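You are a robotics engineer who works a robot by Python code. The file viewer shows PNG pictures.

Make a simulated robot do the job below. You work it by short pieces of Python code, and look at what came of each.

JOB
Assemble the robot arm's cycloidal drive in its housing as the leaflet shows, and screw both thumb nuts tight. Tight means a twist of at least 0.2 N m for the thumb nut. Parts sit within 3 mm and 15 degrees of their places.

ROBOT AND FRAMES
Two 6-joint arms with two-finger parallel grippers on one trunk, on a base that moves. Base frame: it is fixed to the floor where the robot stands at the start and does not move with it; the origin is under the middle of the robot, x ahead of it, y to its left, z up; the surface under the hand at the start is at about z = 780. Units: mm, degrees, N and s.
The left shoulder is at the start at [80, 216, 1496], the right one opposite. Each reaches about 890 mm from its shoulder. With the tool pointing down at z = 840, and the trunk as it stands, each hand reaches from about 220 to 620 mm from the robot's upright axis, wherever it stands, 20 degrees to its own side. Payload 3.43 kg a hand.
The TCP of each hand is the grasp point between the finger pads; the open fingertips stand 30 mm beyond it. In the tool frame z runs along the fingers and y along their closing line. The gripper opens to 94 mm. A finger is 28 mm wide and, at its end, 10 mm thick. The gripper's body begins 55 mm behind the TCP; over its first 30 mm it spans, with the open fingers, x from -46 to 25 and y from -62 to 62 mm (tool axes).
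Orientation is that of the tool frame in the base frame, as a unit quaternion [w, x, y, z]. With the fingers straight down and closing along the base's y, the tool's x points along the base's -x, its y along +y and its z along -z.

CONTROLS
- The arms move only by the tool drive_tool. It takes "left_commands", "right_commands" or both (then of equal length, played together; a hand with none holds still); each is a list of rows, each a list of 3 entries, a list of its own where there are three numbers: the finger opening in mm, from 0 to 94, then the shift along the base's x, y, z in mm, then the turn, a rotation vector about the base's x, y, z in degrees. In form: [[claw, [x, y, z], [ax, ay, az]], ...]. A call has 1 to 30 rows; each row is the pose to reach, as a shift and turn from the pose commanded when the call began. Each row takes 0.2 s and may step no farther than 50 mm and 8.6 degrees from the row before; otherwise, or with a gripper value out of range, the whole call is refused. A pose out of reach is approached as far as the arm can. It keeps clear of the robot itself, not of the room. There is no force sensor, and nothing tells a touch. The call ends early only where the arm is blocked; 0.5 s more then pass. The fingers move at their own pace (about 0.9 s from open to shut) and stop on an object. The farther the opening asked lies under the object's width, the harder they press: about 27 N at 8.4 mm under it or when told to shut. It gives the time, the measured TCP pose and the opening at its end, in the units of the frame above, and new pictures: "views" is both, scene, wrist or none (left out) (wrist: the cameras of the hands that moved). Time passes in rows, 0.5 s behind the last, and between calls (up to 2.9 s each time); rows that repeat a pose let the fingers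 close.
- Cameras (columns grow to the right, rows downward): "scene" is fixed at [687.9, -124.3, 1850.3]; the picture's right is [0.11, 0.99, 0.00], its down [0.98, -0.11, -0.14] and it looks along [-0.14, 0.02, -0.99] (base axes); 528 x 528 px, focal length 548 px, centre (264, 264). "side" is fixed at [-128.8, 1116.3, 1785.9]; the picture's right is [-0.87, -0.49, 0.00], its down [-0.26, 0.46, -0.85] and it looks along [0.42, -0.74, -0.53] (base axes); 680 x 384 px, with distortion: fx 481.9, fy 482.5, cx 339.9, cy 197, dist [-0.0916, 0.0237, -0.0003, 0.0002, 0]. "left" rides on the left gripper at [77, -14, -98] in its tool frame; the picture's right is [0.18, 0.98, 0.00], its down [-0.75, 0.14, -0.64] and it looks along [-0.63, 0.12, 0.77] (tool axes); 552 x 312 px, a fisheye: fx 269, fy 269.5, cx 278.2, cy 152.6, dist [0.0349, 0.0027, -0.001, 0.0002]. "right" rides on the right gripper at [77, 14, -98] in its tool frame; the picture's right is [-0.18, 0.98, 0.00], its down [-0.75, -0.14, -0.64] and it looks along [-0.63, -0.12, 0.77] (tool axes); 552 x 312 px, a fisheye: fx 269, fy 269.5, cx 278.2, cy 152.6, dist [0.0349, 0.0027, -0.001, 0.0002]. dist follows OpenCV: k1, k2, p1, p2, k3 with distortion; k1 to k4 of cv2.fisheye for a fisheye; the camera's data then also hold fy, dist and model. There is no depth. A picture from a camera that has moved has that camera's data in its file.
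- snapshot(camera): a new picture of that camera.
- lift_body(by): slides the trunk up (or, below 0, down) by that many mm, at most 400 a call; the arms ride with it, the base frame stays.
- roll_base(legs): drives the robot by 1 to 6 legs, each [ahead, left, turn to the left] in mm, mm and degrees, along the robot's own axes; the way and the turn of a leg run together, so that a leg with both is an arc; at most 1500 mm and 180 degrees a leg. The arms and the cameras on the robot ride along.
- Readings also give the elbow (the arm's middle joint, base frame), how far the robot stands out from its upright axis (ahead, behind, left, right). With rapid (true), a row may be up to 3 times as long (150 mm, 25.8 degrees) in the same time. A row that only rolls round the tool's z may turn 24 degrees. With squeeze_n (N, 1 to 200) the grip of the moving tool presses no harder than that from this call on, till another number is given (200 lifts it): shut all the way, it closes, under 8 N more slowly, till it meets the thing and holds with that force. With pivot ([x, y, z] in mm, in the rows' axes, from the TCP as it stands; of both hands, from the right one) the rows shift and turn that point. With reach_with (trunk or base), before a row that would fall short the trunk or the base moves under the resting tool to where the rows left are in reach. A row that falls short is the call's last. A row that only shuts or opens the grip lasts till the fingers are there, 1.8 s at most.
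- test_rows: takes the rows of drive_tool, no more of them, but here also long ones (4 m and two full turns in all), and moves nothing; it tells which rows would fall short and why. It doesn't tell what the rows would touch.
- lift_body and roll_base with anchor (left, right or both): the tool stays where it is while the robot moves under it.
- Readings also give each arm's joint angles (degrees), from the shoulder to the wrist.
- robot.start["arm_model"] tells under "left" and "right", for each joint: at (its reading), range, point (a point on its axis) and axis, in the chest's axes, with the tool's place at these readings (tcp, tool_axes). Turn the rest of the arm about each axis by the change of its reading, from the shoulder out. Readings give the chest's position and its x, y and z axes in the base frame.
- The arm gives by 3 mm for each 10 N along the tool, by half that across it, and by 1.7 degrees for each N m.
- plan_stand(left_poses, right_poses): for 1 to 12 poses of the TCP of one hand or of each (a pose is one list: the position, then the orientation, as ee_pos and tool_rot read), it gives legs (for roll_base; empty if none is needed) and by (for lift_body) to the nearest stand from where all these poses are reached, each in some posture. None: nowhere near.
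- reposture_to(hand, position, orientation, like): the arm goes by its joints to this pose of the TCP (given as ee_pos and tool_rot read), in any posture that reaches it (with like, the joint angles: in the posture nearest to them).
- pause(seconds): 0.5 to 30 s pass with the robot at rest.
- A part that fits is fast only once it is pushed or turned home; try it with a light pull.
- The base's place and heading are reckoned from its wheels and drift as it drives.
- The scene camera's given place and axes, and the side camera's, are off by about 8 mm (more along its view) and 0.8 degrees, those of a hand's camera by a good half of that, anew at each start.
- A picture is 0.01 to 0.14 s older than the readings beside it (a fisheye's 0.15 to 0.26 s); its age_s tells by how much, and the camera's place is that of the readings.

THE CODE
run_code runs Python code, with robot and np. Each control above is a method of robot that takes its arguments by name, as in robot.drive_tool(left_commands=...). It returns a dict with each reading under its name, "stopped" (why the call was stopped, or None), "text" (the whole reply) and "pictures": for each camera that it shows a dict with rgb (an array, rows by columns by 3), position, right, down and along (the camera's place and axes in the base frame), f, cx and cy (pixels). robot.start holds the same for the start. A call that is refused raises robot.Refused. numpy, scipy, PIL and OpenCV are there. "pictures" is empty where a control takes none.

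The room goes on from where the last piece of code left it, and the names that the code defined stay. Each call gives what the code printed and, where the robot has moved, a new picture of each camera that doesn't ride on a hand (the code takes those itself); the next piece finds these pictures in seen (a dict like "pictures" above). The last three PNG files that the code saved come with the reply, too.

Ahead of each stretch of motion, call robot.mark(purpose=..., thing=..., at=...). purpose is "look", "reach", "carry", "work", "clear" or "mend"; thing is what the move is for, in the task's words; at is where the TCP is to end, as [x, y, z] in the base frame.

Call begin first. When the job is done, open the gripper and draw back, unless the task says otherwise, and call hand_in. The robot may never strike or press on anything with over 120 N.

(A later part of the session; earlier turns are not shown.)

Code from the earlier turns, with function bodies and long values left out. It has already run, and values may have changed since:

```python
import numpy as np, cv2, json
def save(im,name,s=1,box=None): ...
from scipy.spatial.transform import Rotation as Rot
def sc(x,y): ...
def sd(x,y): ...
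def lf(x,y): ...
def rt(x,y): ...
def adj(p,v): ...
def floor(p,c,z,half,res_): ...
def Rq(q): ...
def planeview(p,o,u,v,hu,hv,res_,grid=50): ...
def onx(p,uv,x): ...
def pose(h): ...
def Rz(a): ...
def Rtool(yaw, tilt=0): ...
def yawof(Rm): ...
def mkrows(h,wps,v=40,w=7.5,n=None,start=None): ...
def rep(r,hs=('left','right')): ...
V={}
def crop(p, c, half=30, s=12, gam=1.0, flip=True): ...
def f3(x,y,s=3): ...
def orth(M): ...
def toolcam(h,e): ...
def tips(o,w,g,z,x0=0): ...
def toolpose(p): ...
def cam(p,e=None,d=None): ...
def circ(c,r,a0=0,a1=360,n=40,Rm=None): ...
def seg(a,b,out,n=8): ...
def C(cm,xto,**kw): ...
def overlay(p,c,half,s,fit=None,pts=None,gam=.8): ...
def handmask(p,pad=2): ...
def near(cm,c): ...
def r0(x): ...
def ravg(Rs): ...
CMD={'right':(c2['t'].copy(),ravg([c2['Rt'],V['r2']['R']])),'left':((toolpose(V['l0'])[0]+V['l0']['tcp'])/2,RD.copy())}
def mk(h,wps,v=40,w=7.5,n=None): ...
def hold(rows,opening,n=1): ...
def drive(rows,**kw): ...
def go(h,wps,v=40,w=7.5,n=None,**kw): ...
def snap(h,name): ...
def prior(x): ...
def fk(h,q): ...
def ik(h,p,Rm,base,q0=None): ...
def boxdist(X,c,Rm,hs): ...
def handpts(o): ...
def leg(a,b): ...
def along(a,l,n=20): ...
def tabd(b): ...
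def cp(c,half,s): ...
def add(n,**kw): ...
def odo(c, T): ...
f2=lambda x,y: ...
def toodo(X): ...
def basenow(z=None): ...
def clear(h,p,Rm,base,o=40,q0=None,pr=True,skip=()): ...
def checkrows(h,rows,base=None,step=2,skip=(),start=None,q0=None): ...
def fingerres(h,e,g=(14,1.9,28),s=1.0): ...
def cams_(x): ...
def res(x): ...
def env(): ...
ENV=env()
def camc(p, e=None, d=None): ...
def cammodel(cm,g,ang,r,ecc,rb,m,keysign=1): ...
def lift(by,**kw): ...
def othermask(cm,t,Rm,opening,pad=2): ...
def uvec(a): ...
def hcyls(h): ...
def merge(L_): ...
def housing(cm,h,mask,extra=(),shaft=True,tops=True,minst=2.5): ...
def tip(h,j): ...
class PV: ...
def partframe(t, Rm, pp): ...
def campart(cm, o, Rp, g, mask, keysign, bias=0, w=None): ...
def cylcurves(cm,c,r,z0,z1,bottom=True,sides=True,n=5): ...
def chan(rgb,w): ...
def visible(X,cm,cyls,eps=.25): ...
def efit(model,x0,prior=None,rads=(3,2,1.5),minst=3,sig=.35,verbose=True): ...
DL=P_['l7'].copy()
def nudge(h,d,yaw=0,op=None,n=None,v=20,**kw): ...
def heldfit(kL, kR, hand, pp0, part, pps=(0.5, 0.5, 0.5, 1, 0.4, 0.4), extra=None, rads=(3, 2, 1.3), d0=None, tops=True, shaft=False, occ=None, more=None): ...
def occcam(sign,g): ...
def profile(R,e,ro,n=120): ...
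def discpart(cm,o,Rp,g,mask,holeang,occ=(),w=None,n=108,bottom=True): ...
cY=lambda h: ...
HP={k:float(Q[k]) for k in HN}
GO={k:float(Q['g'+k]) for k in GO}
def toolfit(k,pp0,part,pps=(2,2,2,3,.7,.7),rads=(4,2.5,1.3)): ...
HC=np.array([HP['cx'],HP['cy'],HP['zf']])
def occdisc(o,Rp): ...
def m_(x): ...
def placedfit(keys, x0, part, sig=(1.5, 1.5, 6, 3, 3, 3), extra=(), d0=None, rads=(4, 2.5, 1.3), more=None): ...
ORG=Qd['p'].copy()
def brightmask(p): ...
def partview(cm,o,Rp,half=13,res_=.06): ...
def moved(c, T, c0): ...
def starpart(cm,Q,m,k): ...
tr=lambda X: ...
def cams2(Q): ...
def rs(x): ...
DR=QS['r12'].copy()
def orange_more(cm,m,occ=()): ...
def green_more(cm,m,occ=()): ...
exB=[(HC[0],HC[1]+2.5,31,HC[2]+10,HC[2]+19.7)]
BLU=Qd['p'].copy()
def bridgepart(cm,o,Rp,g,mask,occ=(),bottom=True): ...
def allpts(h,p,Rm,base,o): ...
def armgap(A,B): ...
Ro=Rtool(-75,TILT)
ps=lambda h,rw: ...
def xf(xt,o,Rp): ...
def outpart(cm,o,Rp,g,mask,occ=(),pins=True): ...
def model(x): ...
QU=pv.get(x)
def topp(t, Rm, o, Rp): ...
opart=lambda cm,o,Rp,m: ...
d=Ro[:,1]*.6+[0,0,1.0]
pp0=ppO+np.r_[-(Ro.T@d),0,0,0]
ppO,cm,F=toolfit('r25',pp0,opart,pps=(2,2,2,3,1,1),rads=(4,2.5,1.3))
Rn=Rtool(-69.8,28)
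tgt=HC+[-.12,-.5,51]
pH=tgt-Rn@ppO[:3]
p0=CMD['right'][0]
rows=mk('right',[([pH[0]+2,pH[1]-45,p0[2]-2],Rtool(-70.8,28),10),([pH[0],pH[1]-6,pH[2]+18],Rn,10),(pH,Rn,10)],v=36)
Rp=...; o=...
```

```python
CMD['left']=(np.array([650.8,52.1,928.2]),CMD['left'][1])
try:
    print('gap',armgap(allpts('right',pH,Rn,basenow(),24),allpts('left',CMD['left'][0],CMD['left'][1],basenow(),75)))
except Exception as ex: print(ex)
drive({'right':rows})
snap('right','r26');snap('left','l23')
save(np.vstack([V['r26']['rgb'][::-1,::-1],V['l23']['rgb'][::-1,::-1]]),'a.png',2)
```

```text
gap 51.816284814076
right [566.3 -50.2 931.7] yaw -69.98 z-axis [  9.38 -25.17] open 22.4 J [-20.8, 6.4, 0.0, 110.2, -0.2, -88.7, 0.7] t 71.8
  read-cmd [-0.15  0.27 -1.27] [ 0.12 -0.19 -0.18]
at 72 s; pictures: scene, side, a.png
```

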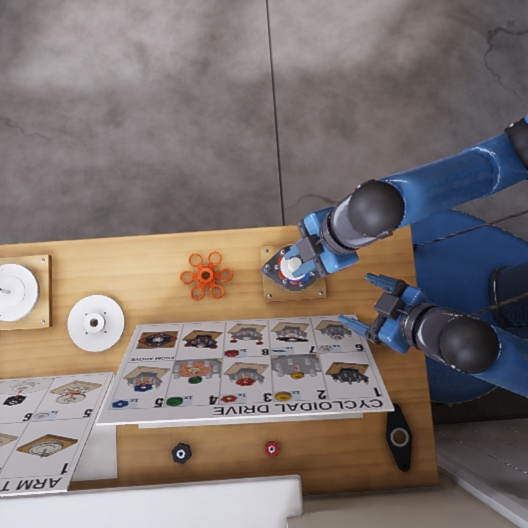

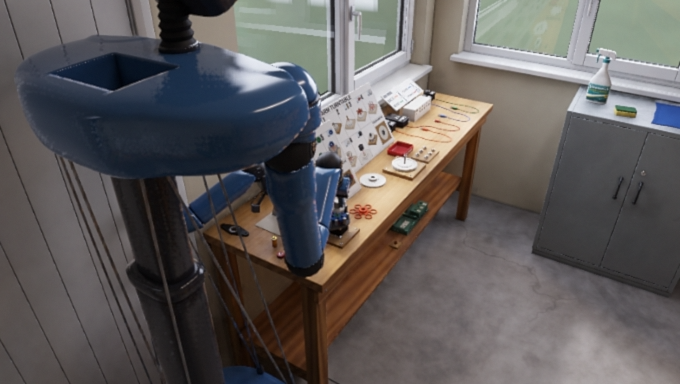

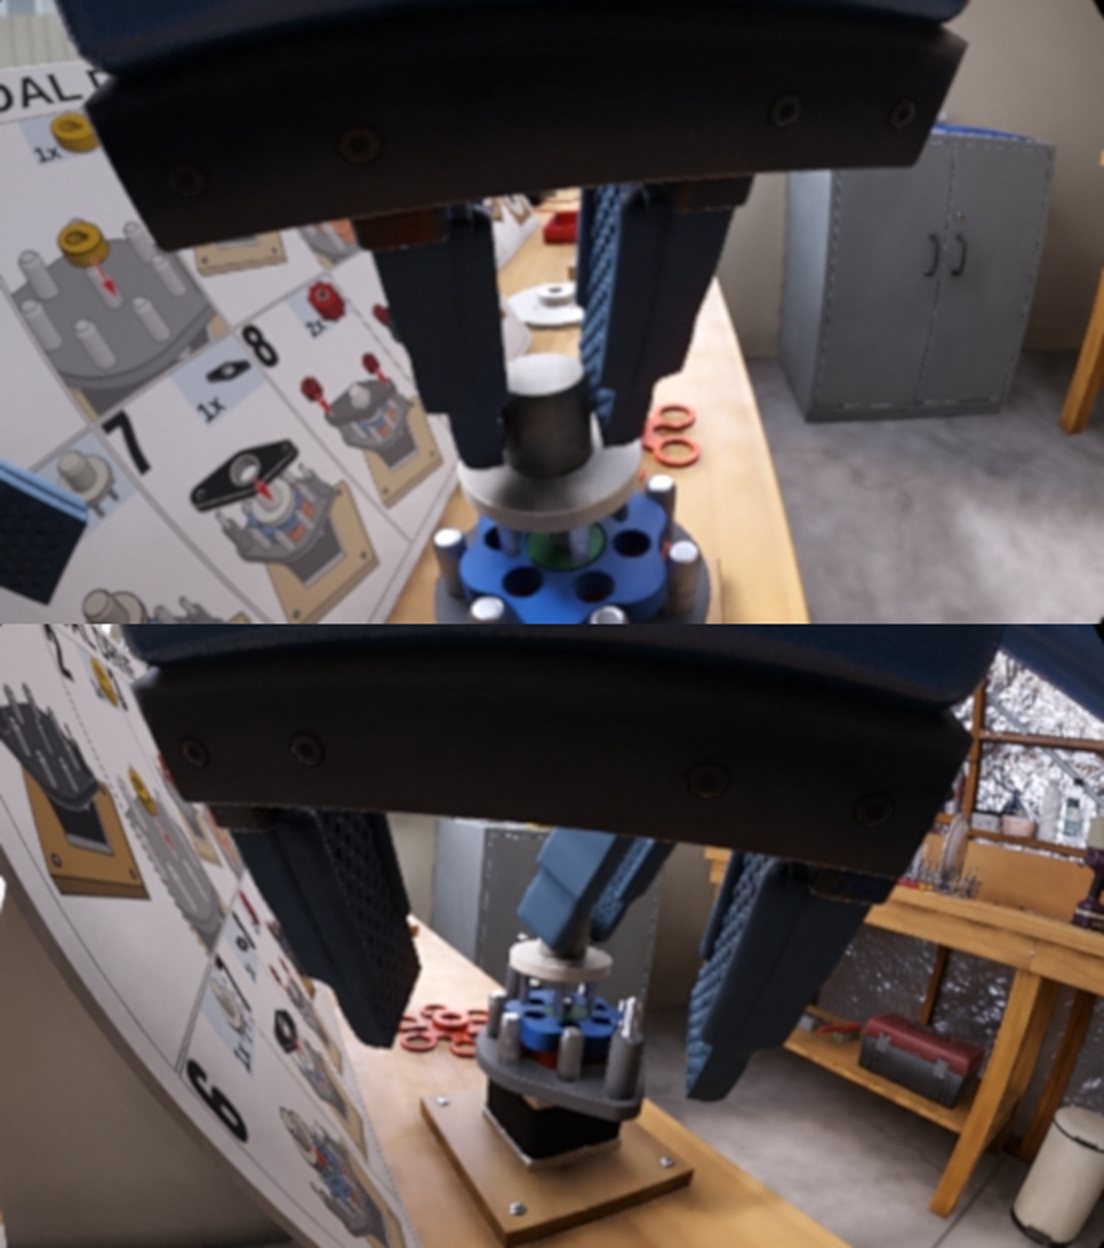

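```python
print(BLU,ORG,GO,exB,DL,DR)
def pfr(p): return np.array(p[:3]),Rot.from_rotvec(np.radians([p[4],p[5],0])).as_matrix()@Rz(p[3])
def occO(o,Rp): return [(o[0],o[1],QU['r'],o[2]-QU['tf'],o[2]),(o[0],o[1],QU['rh'],o[2],o[2]+QU['hh'])]+[(*(o+Rp@(QU['Rp']*uvec(60*j)))[:2],QU['rp']+.3,o[2]-24.7,o[2]-6) for j in range(6)]
```

```text
[569.81 -56.81 867.65   1.26   0.61  -0.11] [569.74 -61.44 857.83 -90.75  -0.05   0.47] {'R': 34.300445519390784, 'e': 2.435051506335245, 'ro': 5.676211536237666, 'h': 9.035608799661397, 'rc': 11.533588184496868, 'Rh': 18.793164374131653, 'rh': 5.586500782029247} [(np.float64(569.9009044053347), np.float64(-56.13628656213592), 31, np.float64(857.7876959235334), np.float64(867.4876959235335))] [ 0.29  0.79 -0.25 -0.04  0.04  0.  ] [ 0.89 -0.91  0.29  0.05  0.03 -0.02]
at 72 s; pictures: none, as the robot has not moved
```

```python
exB2=[(BLU[0],BLU[1],29,BLU[2]-19,BLU[2]-.3)]
def moreB(cm,m,occ): return discpart(cm,*pfr(BLU),GO,m,0,occ=list(occ)+hcyls(HP),bottom=False)
def pinreport(o,Rp):
    tips=np.array([o+Rp@(QU['Rp']*uvec(60*j)+[0,0,-24.7]) for j in range(6)])
    print('tip centre rel',tips.mean(0)-HC)
    for nm,P in(('blue',BLU),('org',ORG)):
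        a0=P[3]+(0 if nm=='blue' else 30);H=np.array([np.array(P[:2])+GO['Rh']*uvec(a0+60*j)[:2] for j in range(6)])
        print(nm,'gap',np.round(GO['rh']-QU['rp']-np.linalg.norm(tips[:,None,:2]-H[None],axis=2).min(1),2))
Q,cs,o,Rp,F=heldfit('l23','r26','right',ppO,opart,pps=(.5,.5,.5,1,.5,.5),extra=exB2,occ=occO,more=moreB,d0={'left':np.zeros(6),'right':np.zeros(6)},rads=(4,2.5,1.3))
pinreport(o,Rp)
save(overlay(cs['right'],(274,62),(90,62),8,F),'a.png');save(overlay(cs['left'],(270,120),(60,50),10,F),'b.png')
```

```text
n 729 med|r| 0.34 px >1px 0.10
{'left': [1.46, 0.04, 1.87, 0.04, -0.22, 0.01], 'right': [2.68, -2.89, -1.64, 0.02, -0.14, -0.1], 'pp': [7.84, 0.27, 34.49, 70.92, 1.12, 28.0]}
part [573.26 -61.69 896.69] rel. shaft [ 3.35 -3.06 48.9 ] dir 0.68 axis [0.77 0.17] tcp [569.68 -53.2  930.84] cmd [566.45 -50.47 932.97]
tip centre rel [ 3.02 -3.13 24.2 ]
blue gap [-2.71 -3.04 -3.06 -2.74 -2.39 -2.37]
org gap [ 0.29  0.5   0.06 -0.48 -0.63 -0.28]
at 72 s; pictures: a.png, b.png
```

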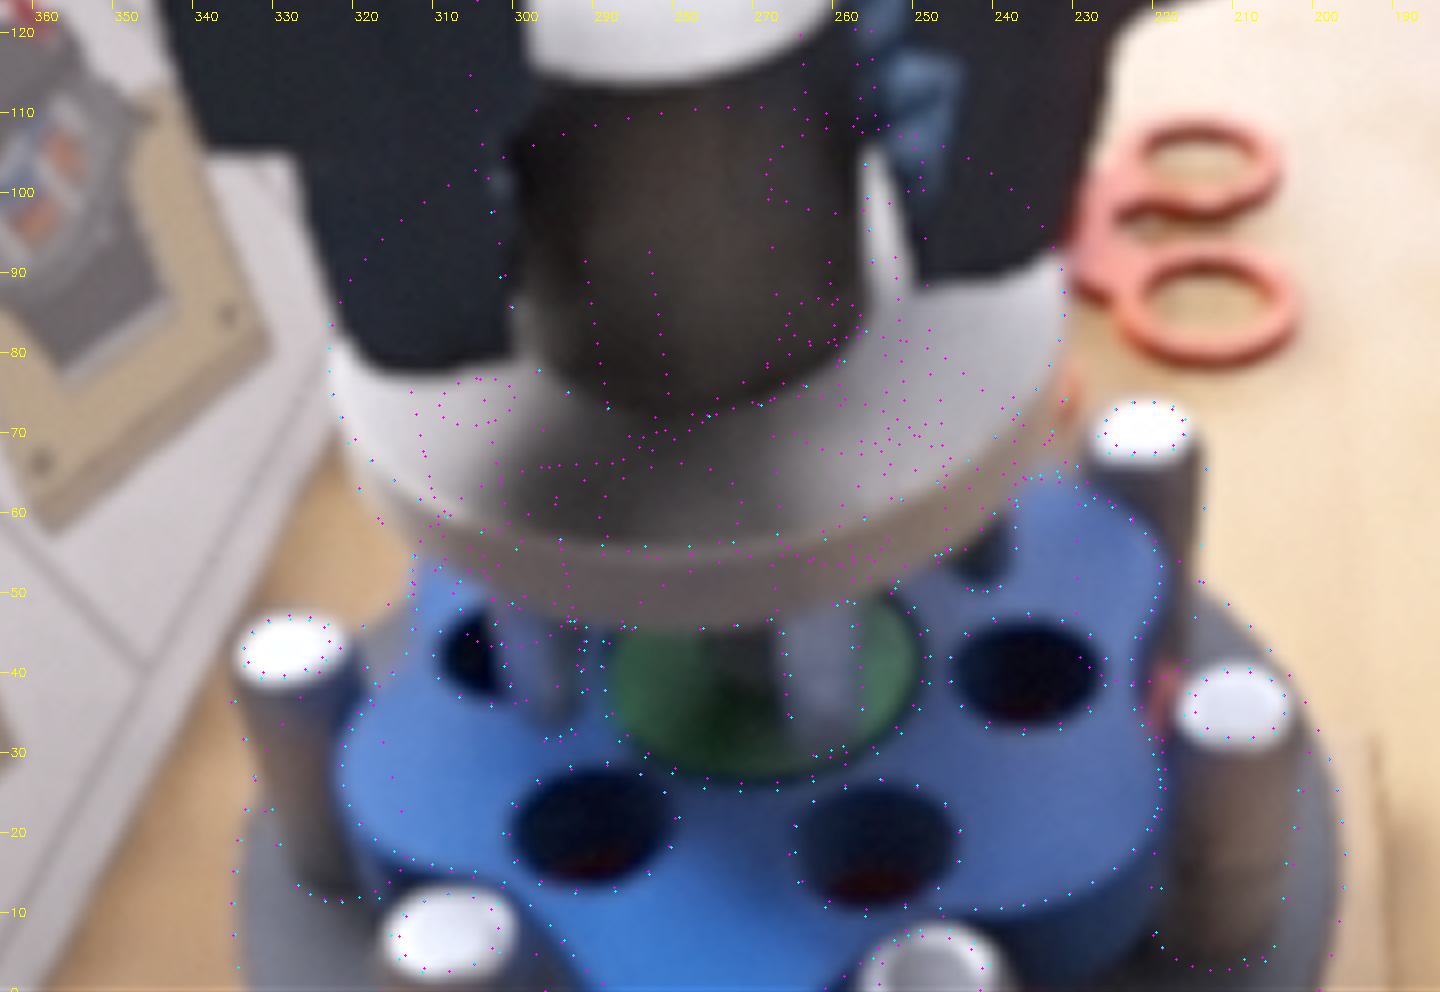

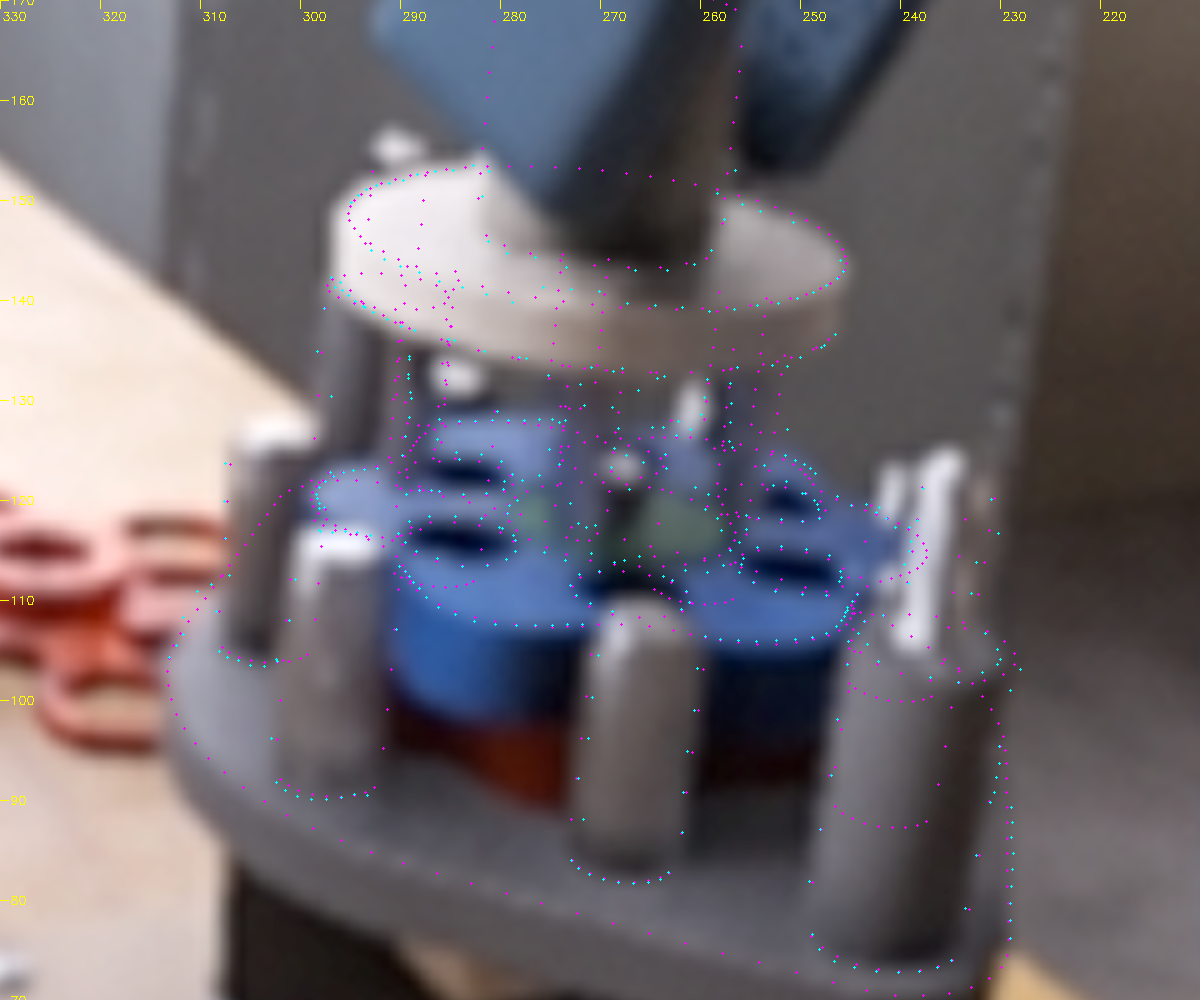

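```python
Q26,o26=Q,o.copy()
def moveheld(h,t,o,dpos,rv,op=None,v=10,n=None):
    # move so that the point o (tool at t) shifts by dpos while the tool turns by rv (deg, world)
    dR=Rot.from_rotvec(np.radians(rv)).as_matrix();dt=(o+dpos+dR@(t-o))-t
    return go(h,[(CMD[h][0]+dt,dR@CMD[h][1],op)],v=v,n=n)
tip=o+Rp@[0,0,-24.7]
moveheld('right',cs['right']['t'],tip,np.r_[(HC+[-.12,-.5,0]-tip)[:2],-2.2],[0.08,-.35,-.4],n=2)
snap('right','r27');snap('left','l24')
Q,cs,o,Rp,F=heldfit('l24','r27','right',Q['pp'],opart,pps=(.5,.5,.5,1,.5,.5),extra=exB2,occ=occO,more=moreB,d0=Q,rads=(3,2,1.3))
pinreport(o,Rp)
save(overlay(cs['right'],(274,62),(90,62),8,F),'a.png');save(overlay(cs['left'],(270,120),(60,50),10,F),'b.png')
```

```text
right [563.  -48.  929.4] yaw -69.98 z-axis [  9.38 -25.17] open 22.4 J [-20.5, 5.7, 0.0, 110.6, 0.0, -88.3, 0.4] t 72.5
  read-cmd [-0.01 -0.1  -1.36] [0.04 0.16 0.22]
n 751 med|r| 0.31 px >1px 0.08
{'left': [0.73, -0.47, 1.68, 0.02, -0.41, 0.05], 'right': [3.82, -3.46, -0.43, 0.03, -0.18, -0.0], 'pp': [7.52, 0.16, 35.12, 69.59, 1.01, 27.47]}
part [570.68 -60.39 895.14] rel. shaft [ 0.78 -1.75 47.35] dir -0.72 axis [0.33 0.65] tcp [566.93 -51.3  929.68] cmd [563.01 -47.9  930.76]
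tip centre rel [ 0.64 -2.04 22.66]
blue gap [-1.38 -1.48 -0.96 -0.25 -0.12 -0.75]
org gap [2.24 2.36 2.08 1.77 1.7  1.89]
at 73 s; pictures: scene, side, a.png, b.png
```

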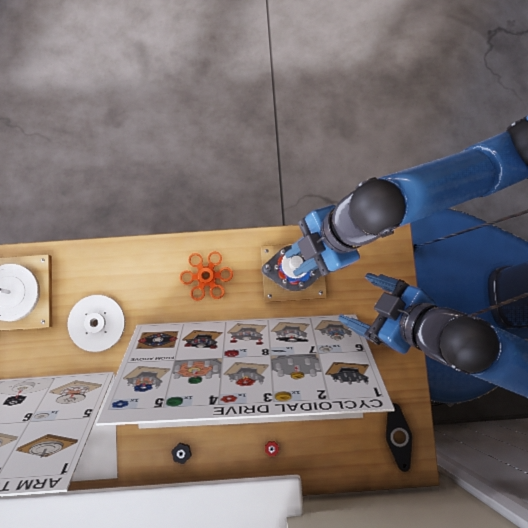

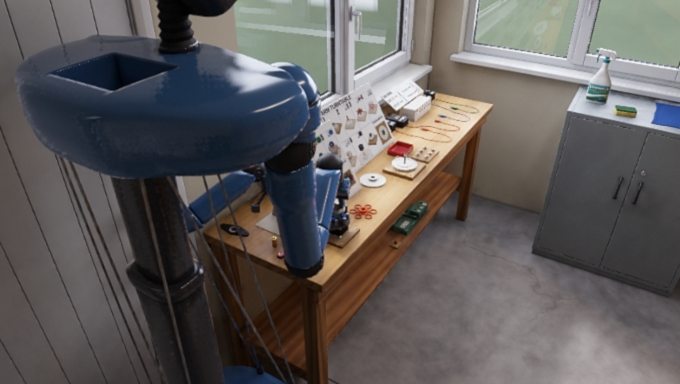

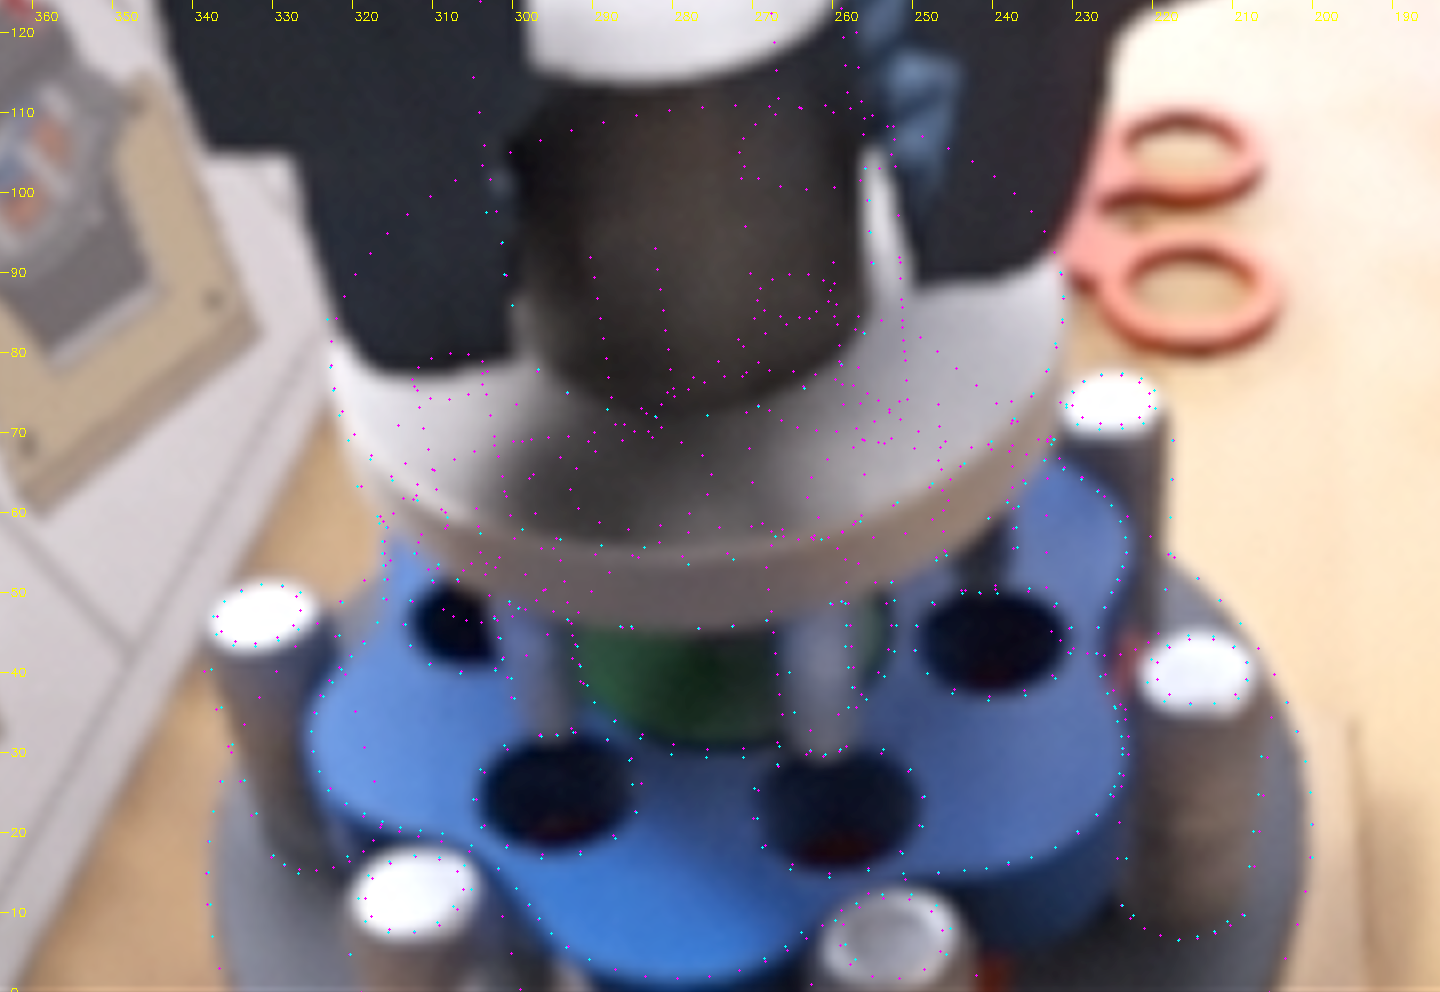

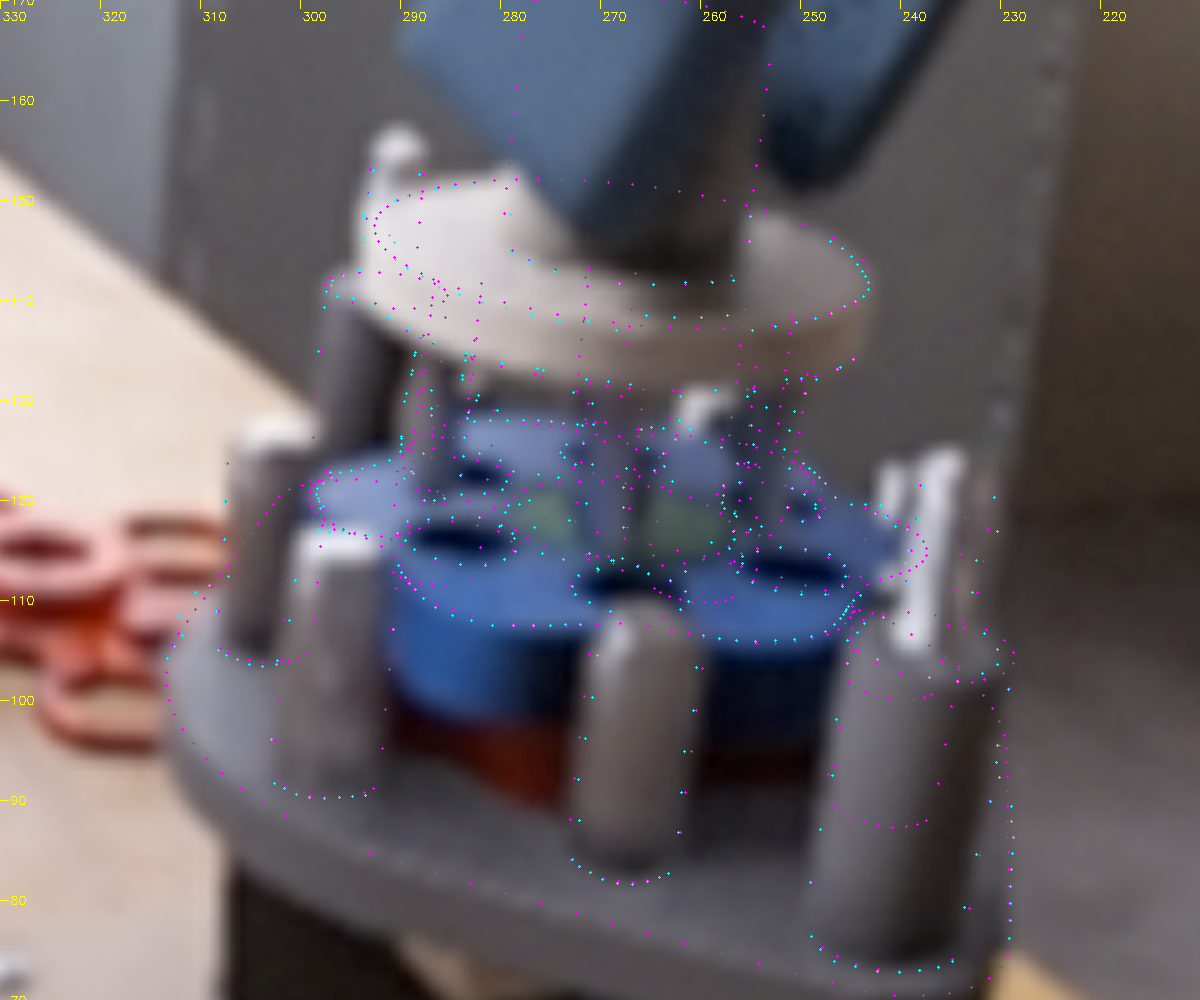

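```python
def multifit(pairs,hand,pp0,part,pps,occ,extra,more,d0,rads=(3,2,1.3),tops=True,sig=(2.5,2.5,2,.12,.12,.15)):
    # pairs: [(held-hand key, watcher key)], watcher stands still (one camera pose)
    oth='left' if hand=='right' else 'right';pv=PV();pv.add('pp',pp0,pps)
    ks=[a for a,b in pairs]
    for k in ks: pv.add(k,d0[hand],sig)
    kw=[b for a,b in pairs if b]
    if kw: pv.add('w',d0[oth],sig)
    def cams(Q):
        cs={k:camc(V[k],None,Q[k]) for k in ks}
        if kw:
            w=camc(V[kw[0]],None,Q['w'])
            for k in kw: cs[k]=dict(w,rgb=V[k]['rgb'])
        return cs
    c0=cams(pv.get(np.array(pv.x)));mk_={}
    for a,b in pairs:
        mk_[a]=handmask(V[a],0)
        if b: mk_[b]=othermask(c0[b],c0[a]['t'],c0[a]['Rt'],V[a]['open'],0)|V[b]['mask']
    def model(x):
        Q=pv.get(x);cs=cams(Q);out=[]
        for a,b in pairs:
            o,Rp=partframe(cs[a]['t'],cs[a]['Rt'],Q['pp']);oc=list(occ(o,Rp));ex=oc+list(extra)
            for k in(a,b):
                if not k: continue
                out+=housing(cs[k],HP,mk_[k],ex,tops=tops and k==a,shaft=False)+part(cs[k],o,Rp,mk_[k])
                if more: out+=more(cs[k],mk_[k],oc)
        return out
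    x,sd_,F=efit(model,pv.x,pv.prior,rads=rads);Q=pv.get(x);cs=cams(Q);print({k:np.round(v,2).tolist() for k,v in Q.items()})
    for a in ks:
        o,Rp=partframe(cs[a]['t'],cs[a]['Rt'],Q['pp']);print(a,'rel',o-HC,'dir %.2f'%np.degrees(np.arctan2(Rp[1,0],Rp[0,0])),'axis',np.degrees(Rp[:2,2]),'tcp-cmd',cs[a]['t']-V[a]['cmd'][0])
    return Q,cs,o,Rp,F
opart2=lambda cm,o,Rp,m:outpart(cm,o,Rp,QU,m,occ=hcyls(HP)+exB2,pins=np.linalg.norm(cm['position']-o)<200)
dd={'left':np.array([1.1,-.2,1.8,0,0,0]),'right':np.array([3.2,-3.1,-1.1,0,0,0])}
Q,cs,o,Rp,F=multifit([('r26','l23'),('r27','l24')],'right',np.array([7.85,.1,34.53,70.2,.7,27.8]),opart2,(.4,.3,.4,.5,.4,.4),occO,exB2,moreB,dd)
pinreport(o,Rp)
save(overlay(cs['r27'],(274,62),(90,62),8,F),'a.png')
```

```text
n 1390 med|r| 0.32 px >1px 0.07
{'pp': [7.6, 0.19, 35.0, 70.27, 0.8, 27.69], 'r26': [2.66, -2.98, -1.7, 0.06, -0.17, -0.11], 'r27': [3.91, -3.46, -0.46, 0.01, -0.1, 0.02], 'w': [0.88, -0.28, 1.8, 0.04, -0.37, 0.05]}
r26 rel [ 3.43 -3.58 48.51] dir 0.10 axis [0.34 0.32] tcp-cmd [ 3.21 -2.82 -2.18]
r27 rel [ 0.81 -1.64 47.39] dir 0.03 axis [0.29 0.39] tcp-cmd [ 4.02 -3.4  -1.11]
tip centre rel [ 0.68 -1.8  22.69]
blue gap [-0.91 -1.09 -0.8  -0.27 -0.05 -0.41]
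org gap [1.79 2.2  2.16 1.74 1.44 1.46]
at 73 s; pictures: a.png
```

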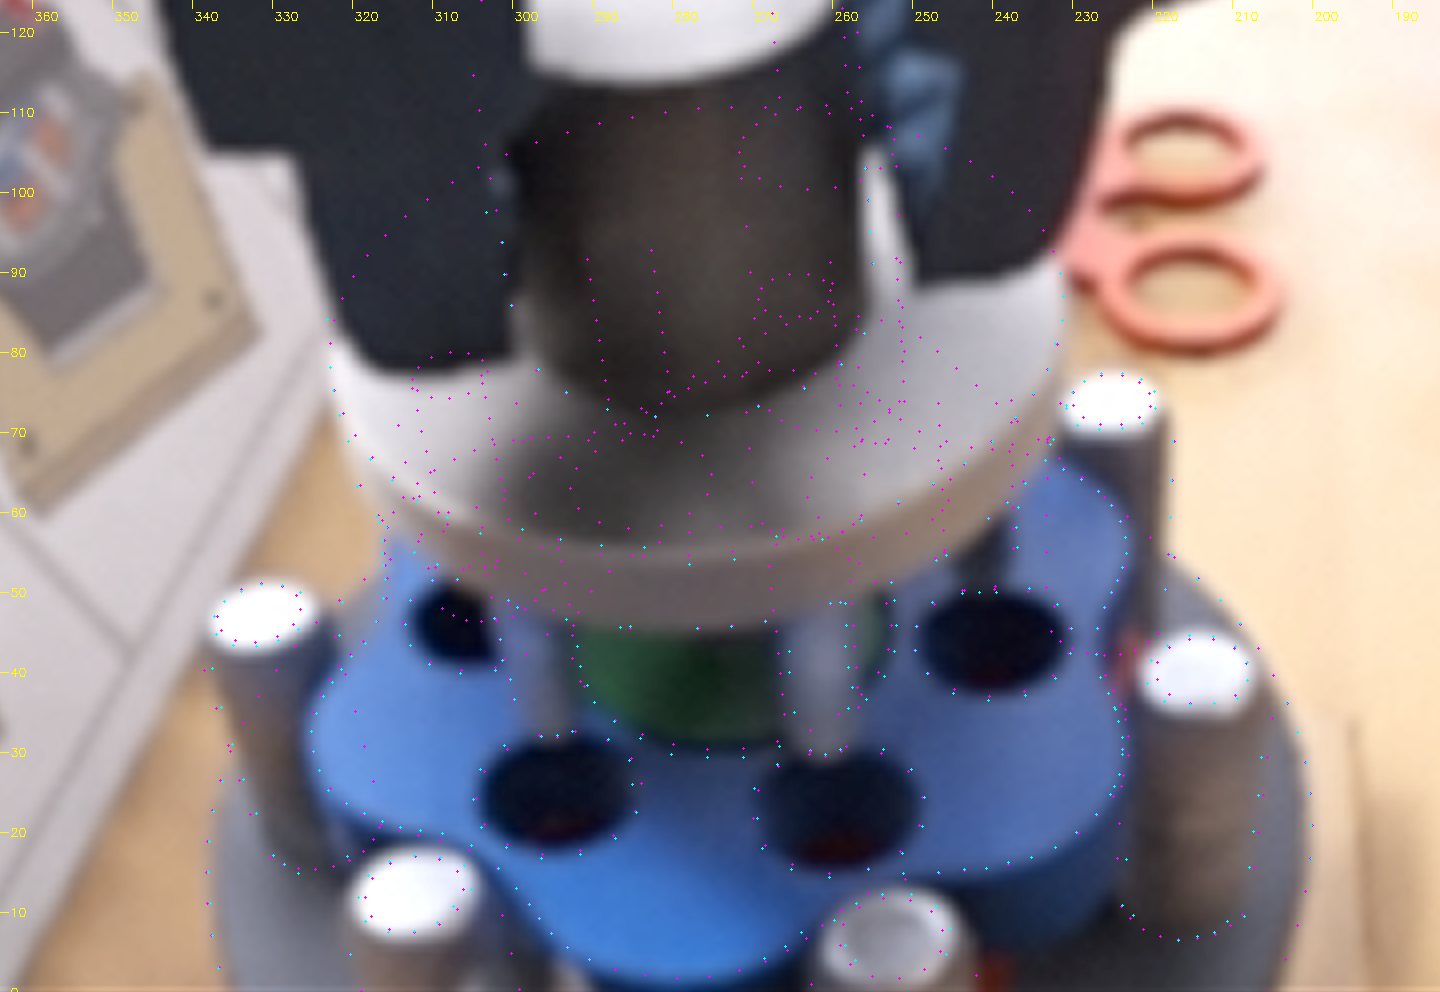

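```python
p0,R0=CMD['right']
rows=[[10,[-.8,2.0,-.6],[0,0,0]],[10,[-.8,2.0,-1.6],[0,0,0]],[10,[-.8,1.9,-5],[0,0,0]],[10,[-.8,1.6,-8.5],[0,0,0]]]
drive({'right':rows})
snap('right','r28');snap('left','l25')
dd={'left':Q['w']*[1,1,1,0,0,0],'right':Q['r27']*[1,1,1,0,0,0]};ppO=Q['pp'].copy()
Q,cs,o,Rp,F=multifit([('r28','l25')],'right',ppO,opart2,(.2,.2,.2,.4,.3,.3),occO,exB2,moreB,dd)
pinreport(o,Rp)
save(overlay(cs['r28'],(274,62),(90,62),8,F),'a.png');save(overlay(cs['l25'],(270,120),(60,50),10,F),'b.png')
```

```text
right [561.1 -46.4 920.4] yaw -69.98 z-axis [  9.38 -25.17] open 22.4 J [-20.4, 4.9, 0.0, 109.8, 0.0, -86.9, 0.4] t 73.7
  read-cmd [-1.11 -0.1  -1.86] [0.04 0.16 0.22]
n 638 med|r| 0.29 px >1px 0.06
{'pp': [7.58, 0.2, 35.11, 70.04, 0.73, 27.53], 'r28': [2.75, -2.65, -0.88, 0.16, -0.24, 0.17], 'w': [1.39, -0.3, 1.55, -0.04, -0.18, -0.11]}
r28 rel [-1.35  0.87 38.24] dir 0.01 axis [0.07 0.33] tcp-cmd [ 2.52 -2.56 -1.64]
tip centre rel [-1.39  0.73 13.54]
blue gap [0.92 1.2  1.72 1.96 1.54 1.06]
org gap [-0.95 -0.58 -0.21 -0.25 -0.65 -0.98]
at 74 s; pictures: scene, side, a.png, b.png
```

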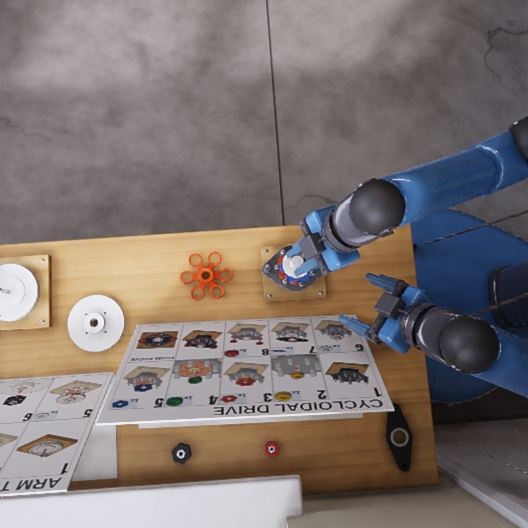

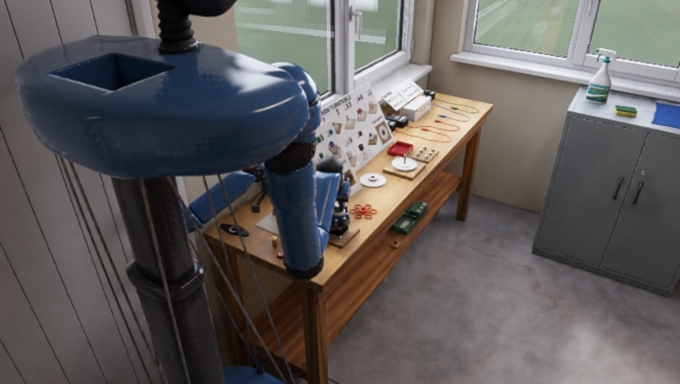

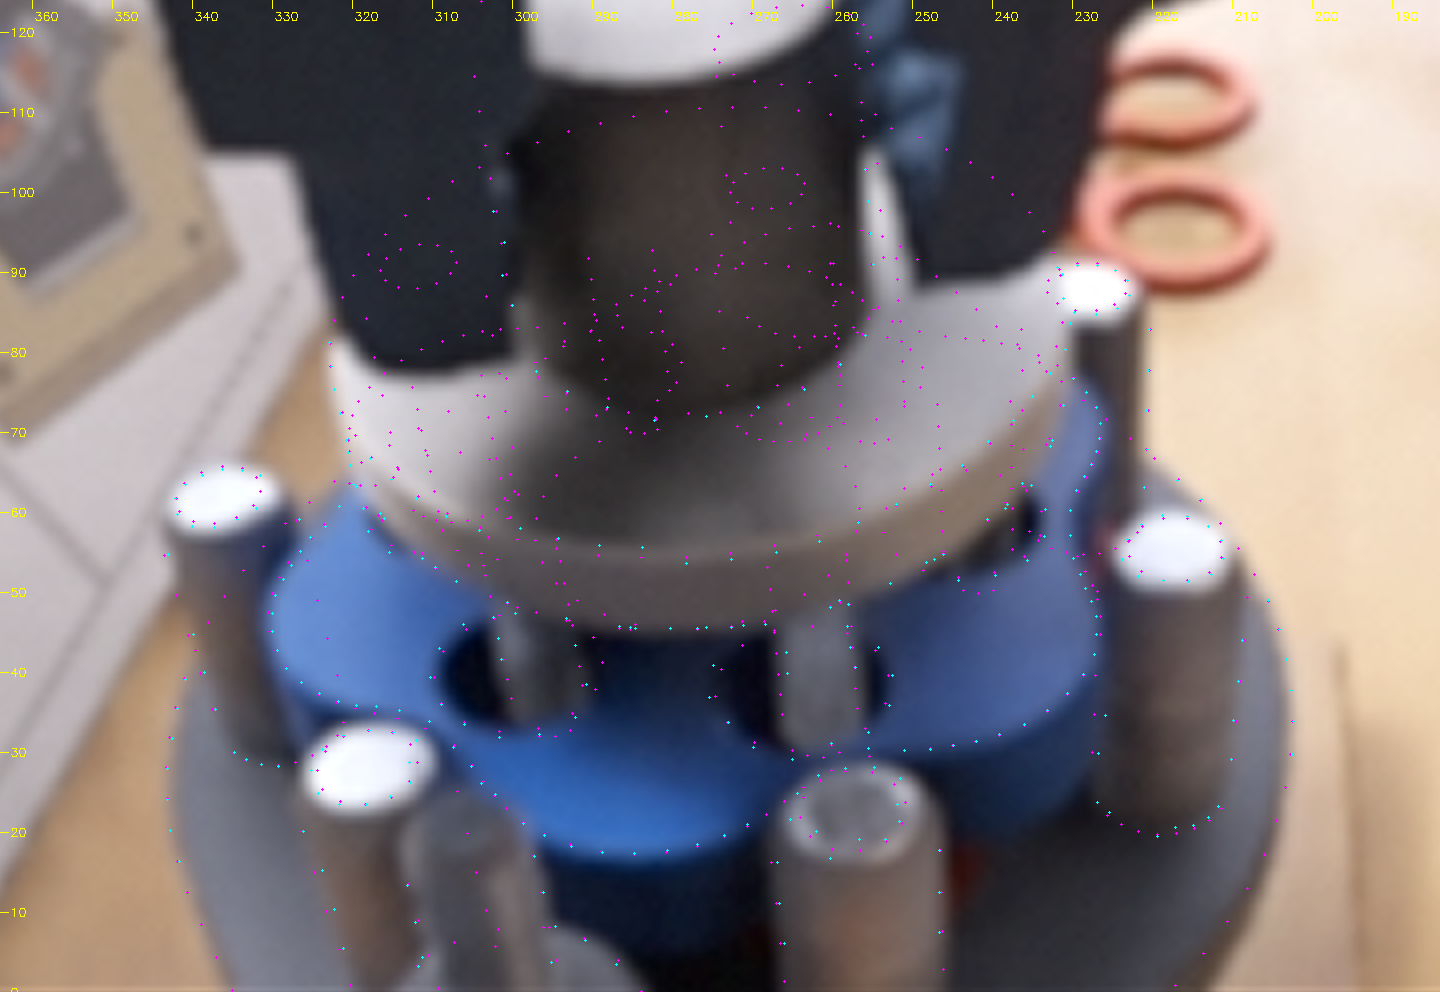

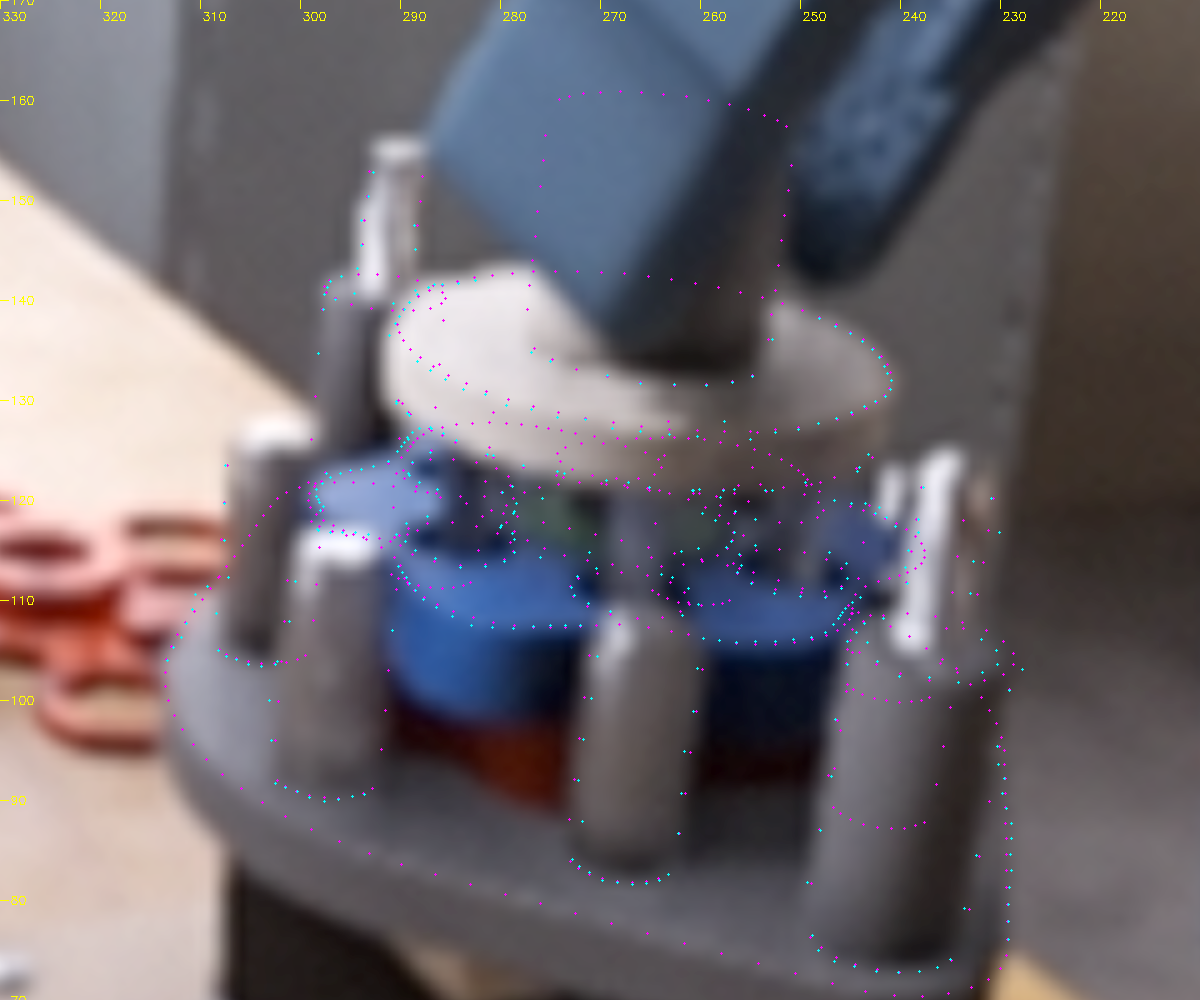

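```python
rows=[[10,[1.2,-1.2,-1.2],[0,0,0]],[10,[1.2,-1.2,-2.2],[0,0,0]],[10,[1.2,-1.2,-4.3],[0,0,0]],[10,[1.2,-1.2,-6.5],[0,0,0]]]
drive({'right':rows})
snap('right','r29');snap('left','l26')
dd={'left':Q['w']*[1,1,1,0,0,0],'right':Q['r28']*[1,1,1,0,0,0]}
Q,cs,o,Rp,F=multifit([('r29','l26')],'right',ppO,opart2,(.3,.3,.3,.5,.4,.4),occO,exB2,moreB,dd)
pinreport(o,Rp)
save(overlay(cs['r29'],(274,62),(90,62),8,F),'a.png');save(overlay(cs['l26'],(270,120),(60,50),10,F),'b.png')
```

```text
right [562.9 -47.7 915.6] yaw -69.98 z-axis [  9.38 -25.17] open 22.4 J [-20.5, 4.8, 0.0, 108.8, -0.1, -85.7, 0.5] t 75.0
  read-cmd [-0.51 -0.2  -0.16] [0.04 0.16 0.22]
n 587 med|r| 0.30 px >1px 0.06
{'pp': [7.56, 0.15, 35.24, 70.55, 0.84, 27.51], 'r29': [2.28, -2.3, -1.28, 0.15, -0.26, 0.23], 'w': [1.76, 0.21, 2.01, 0.03, -0.11, -0.14]}
r29 rel [-0.23 -0.05 31.63] dir 0.53 axis [0.17 0.43] tcp-cmd [ 2.46 -2.16 -1.65]
tip centre rel [-0.3  -0.23  6.93]
blue gap [0.77 0.66 0.9  1.32 1.48 1.16]
org gap [0.12 0.57 1.05 0.98 0.46 0.07]
at 75 s; pictures: scene, side, a.png, b.png
```

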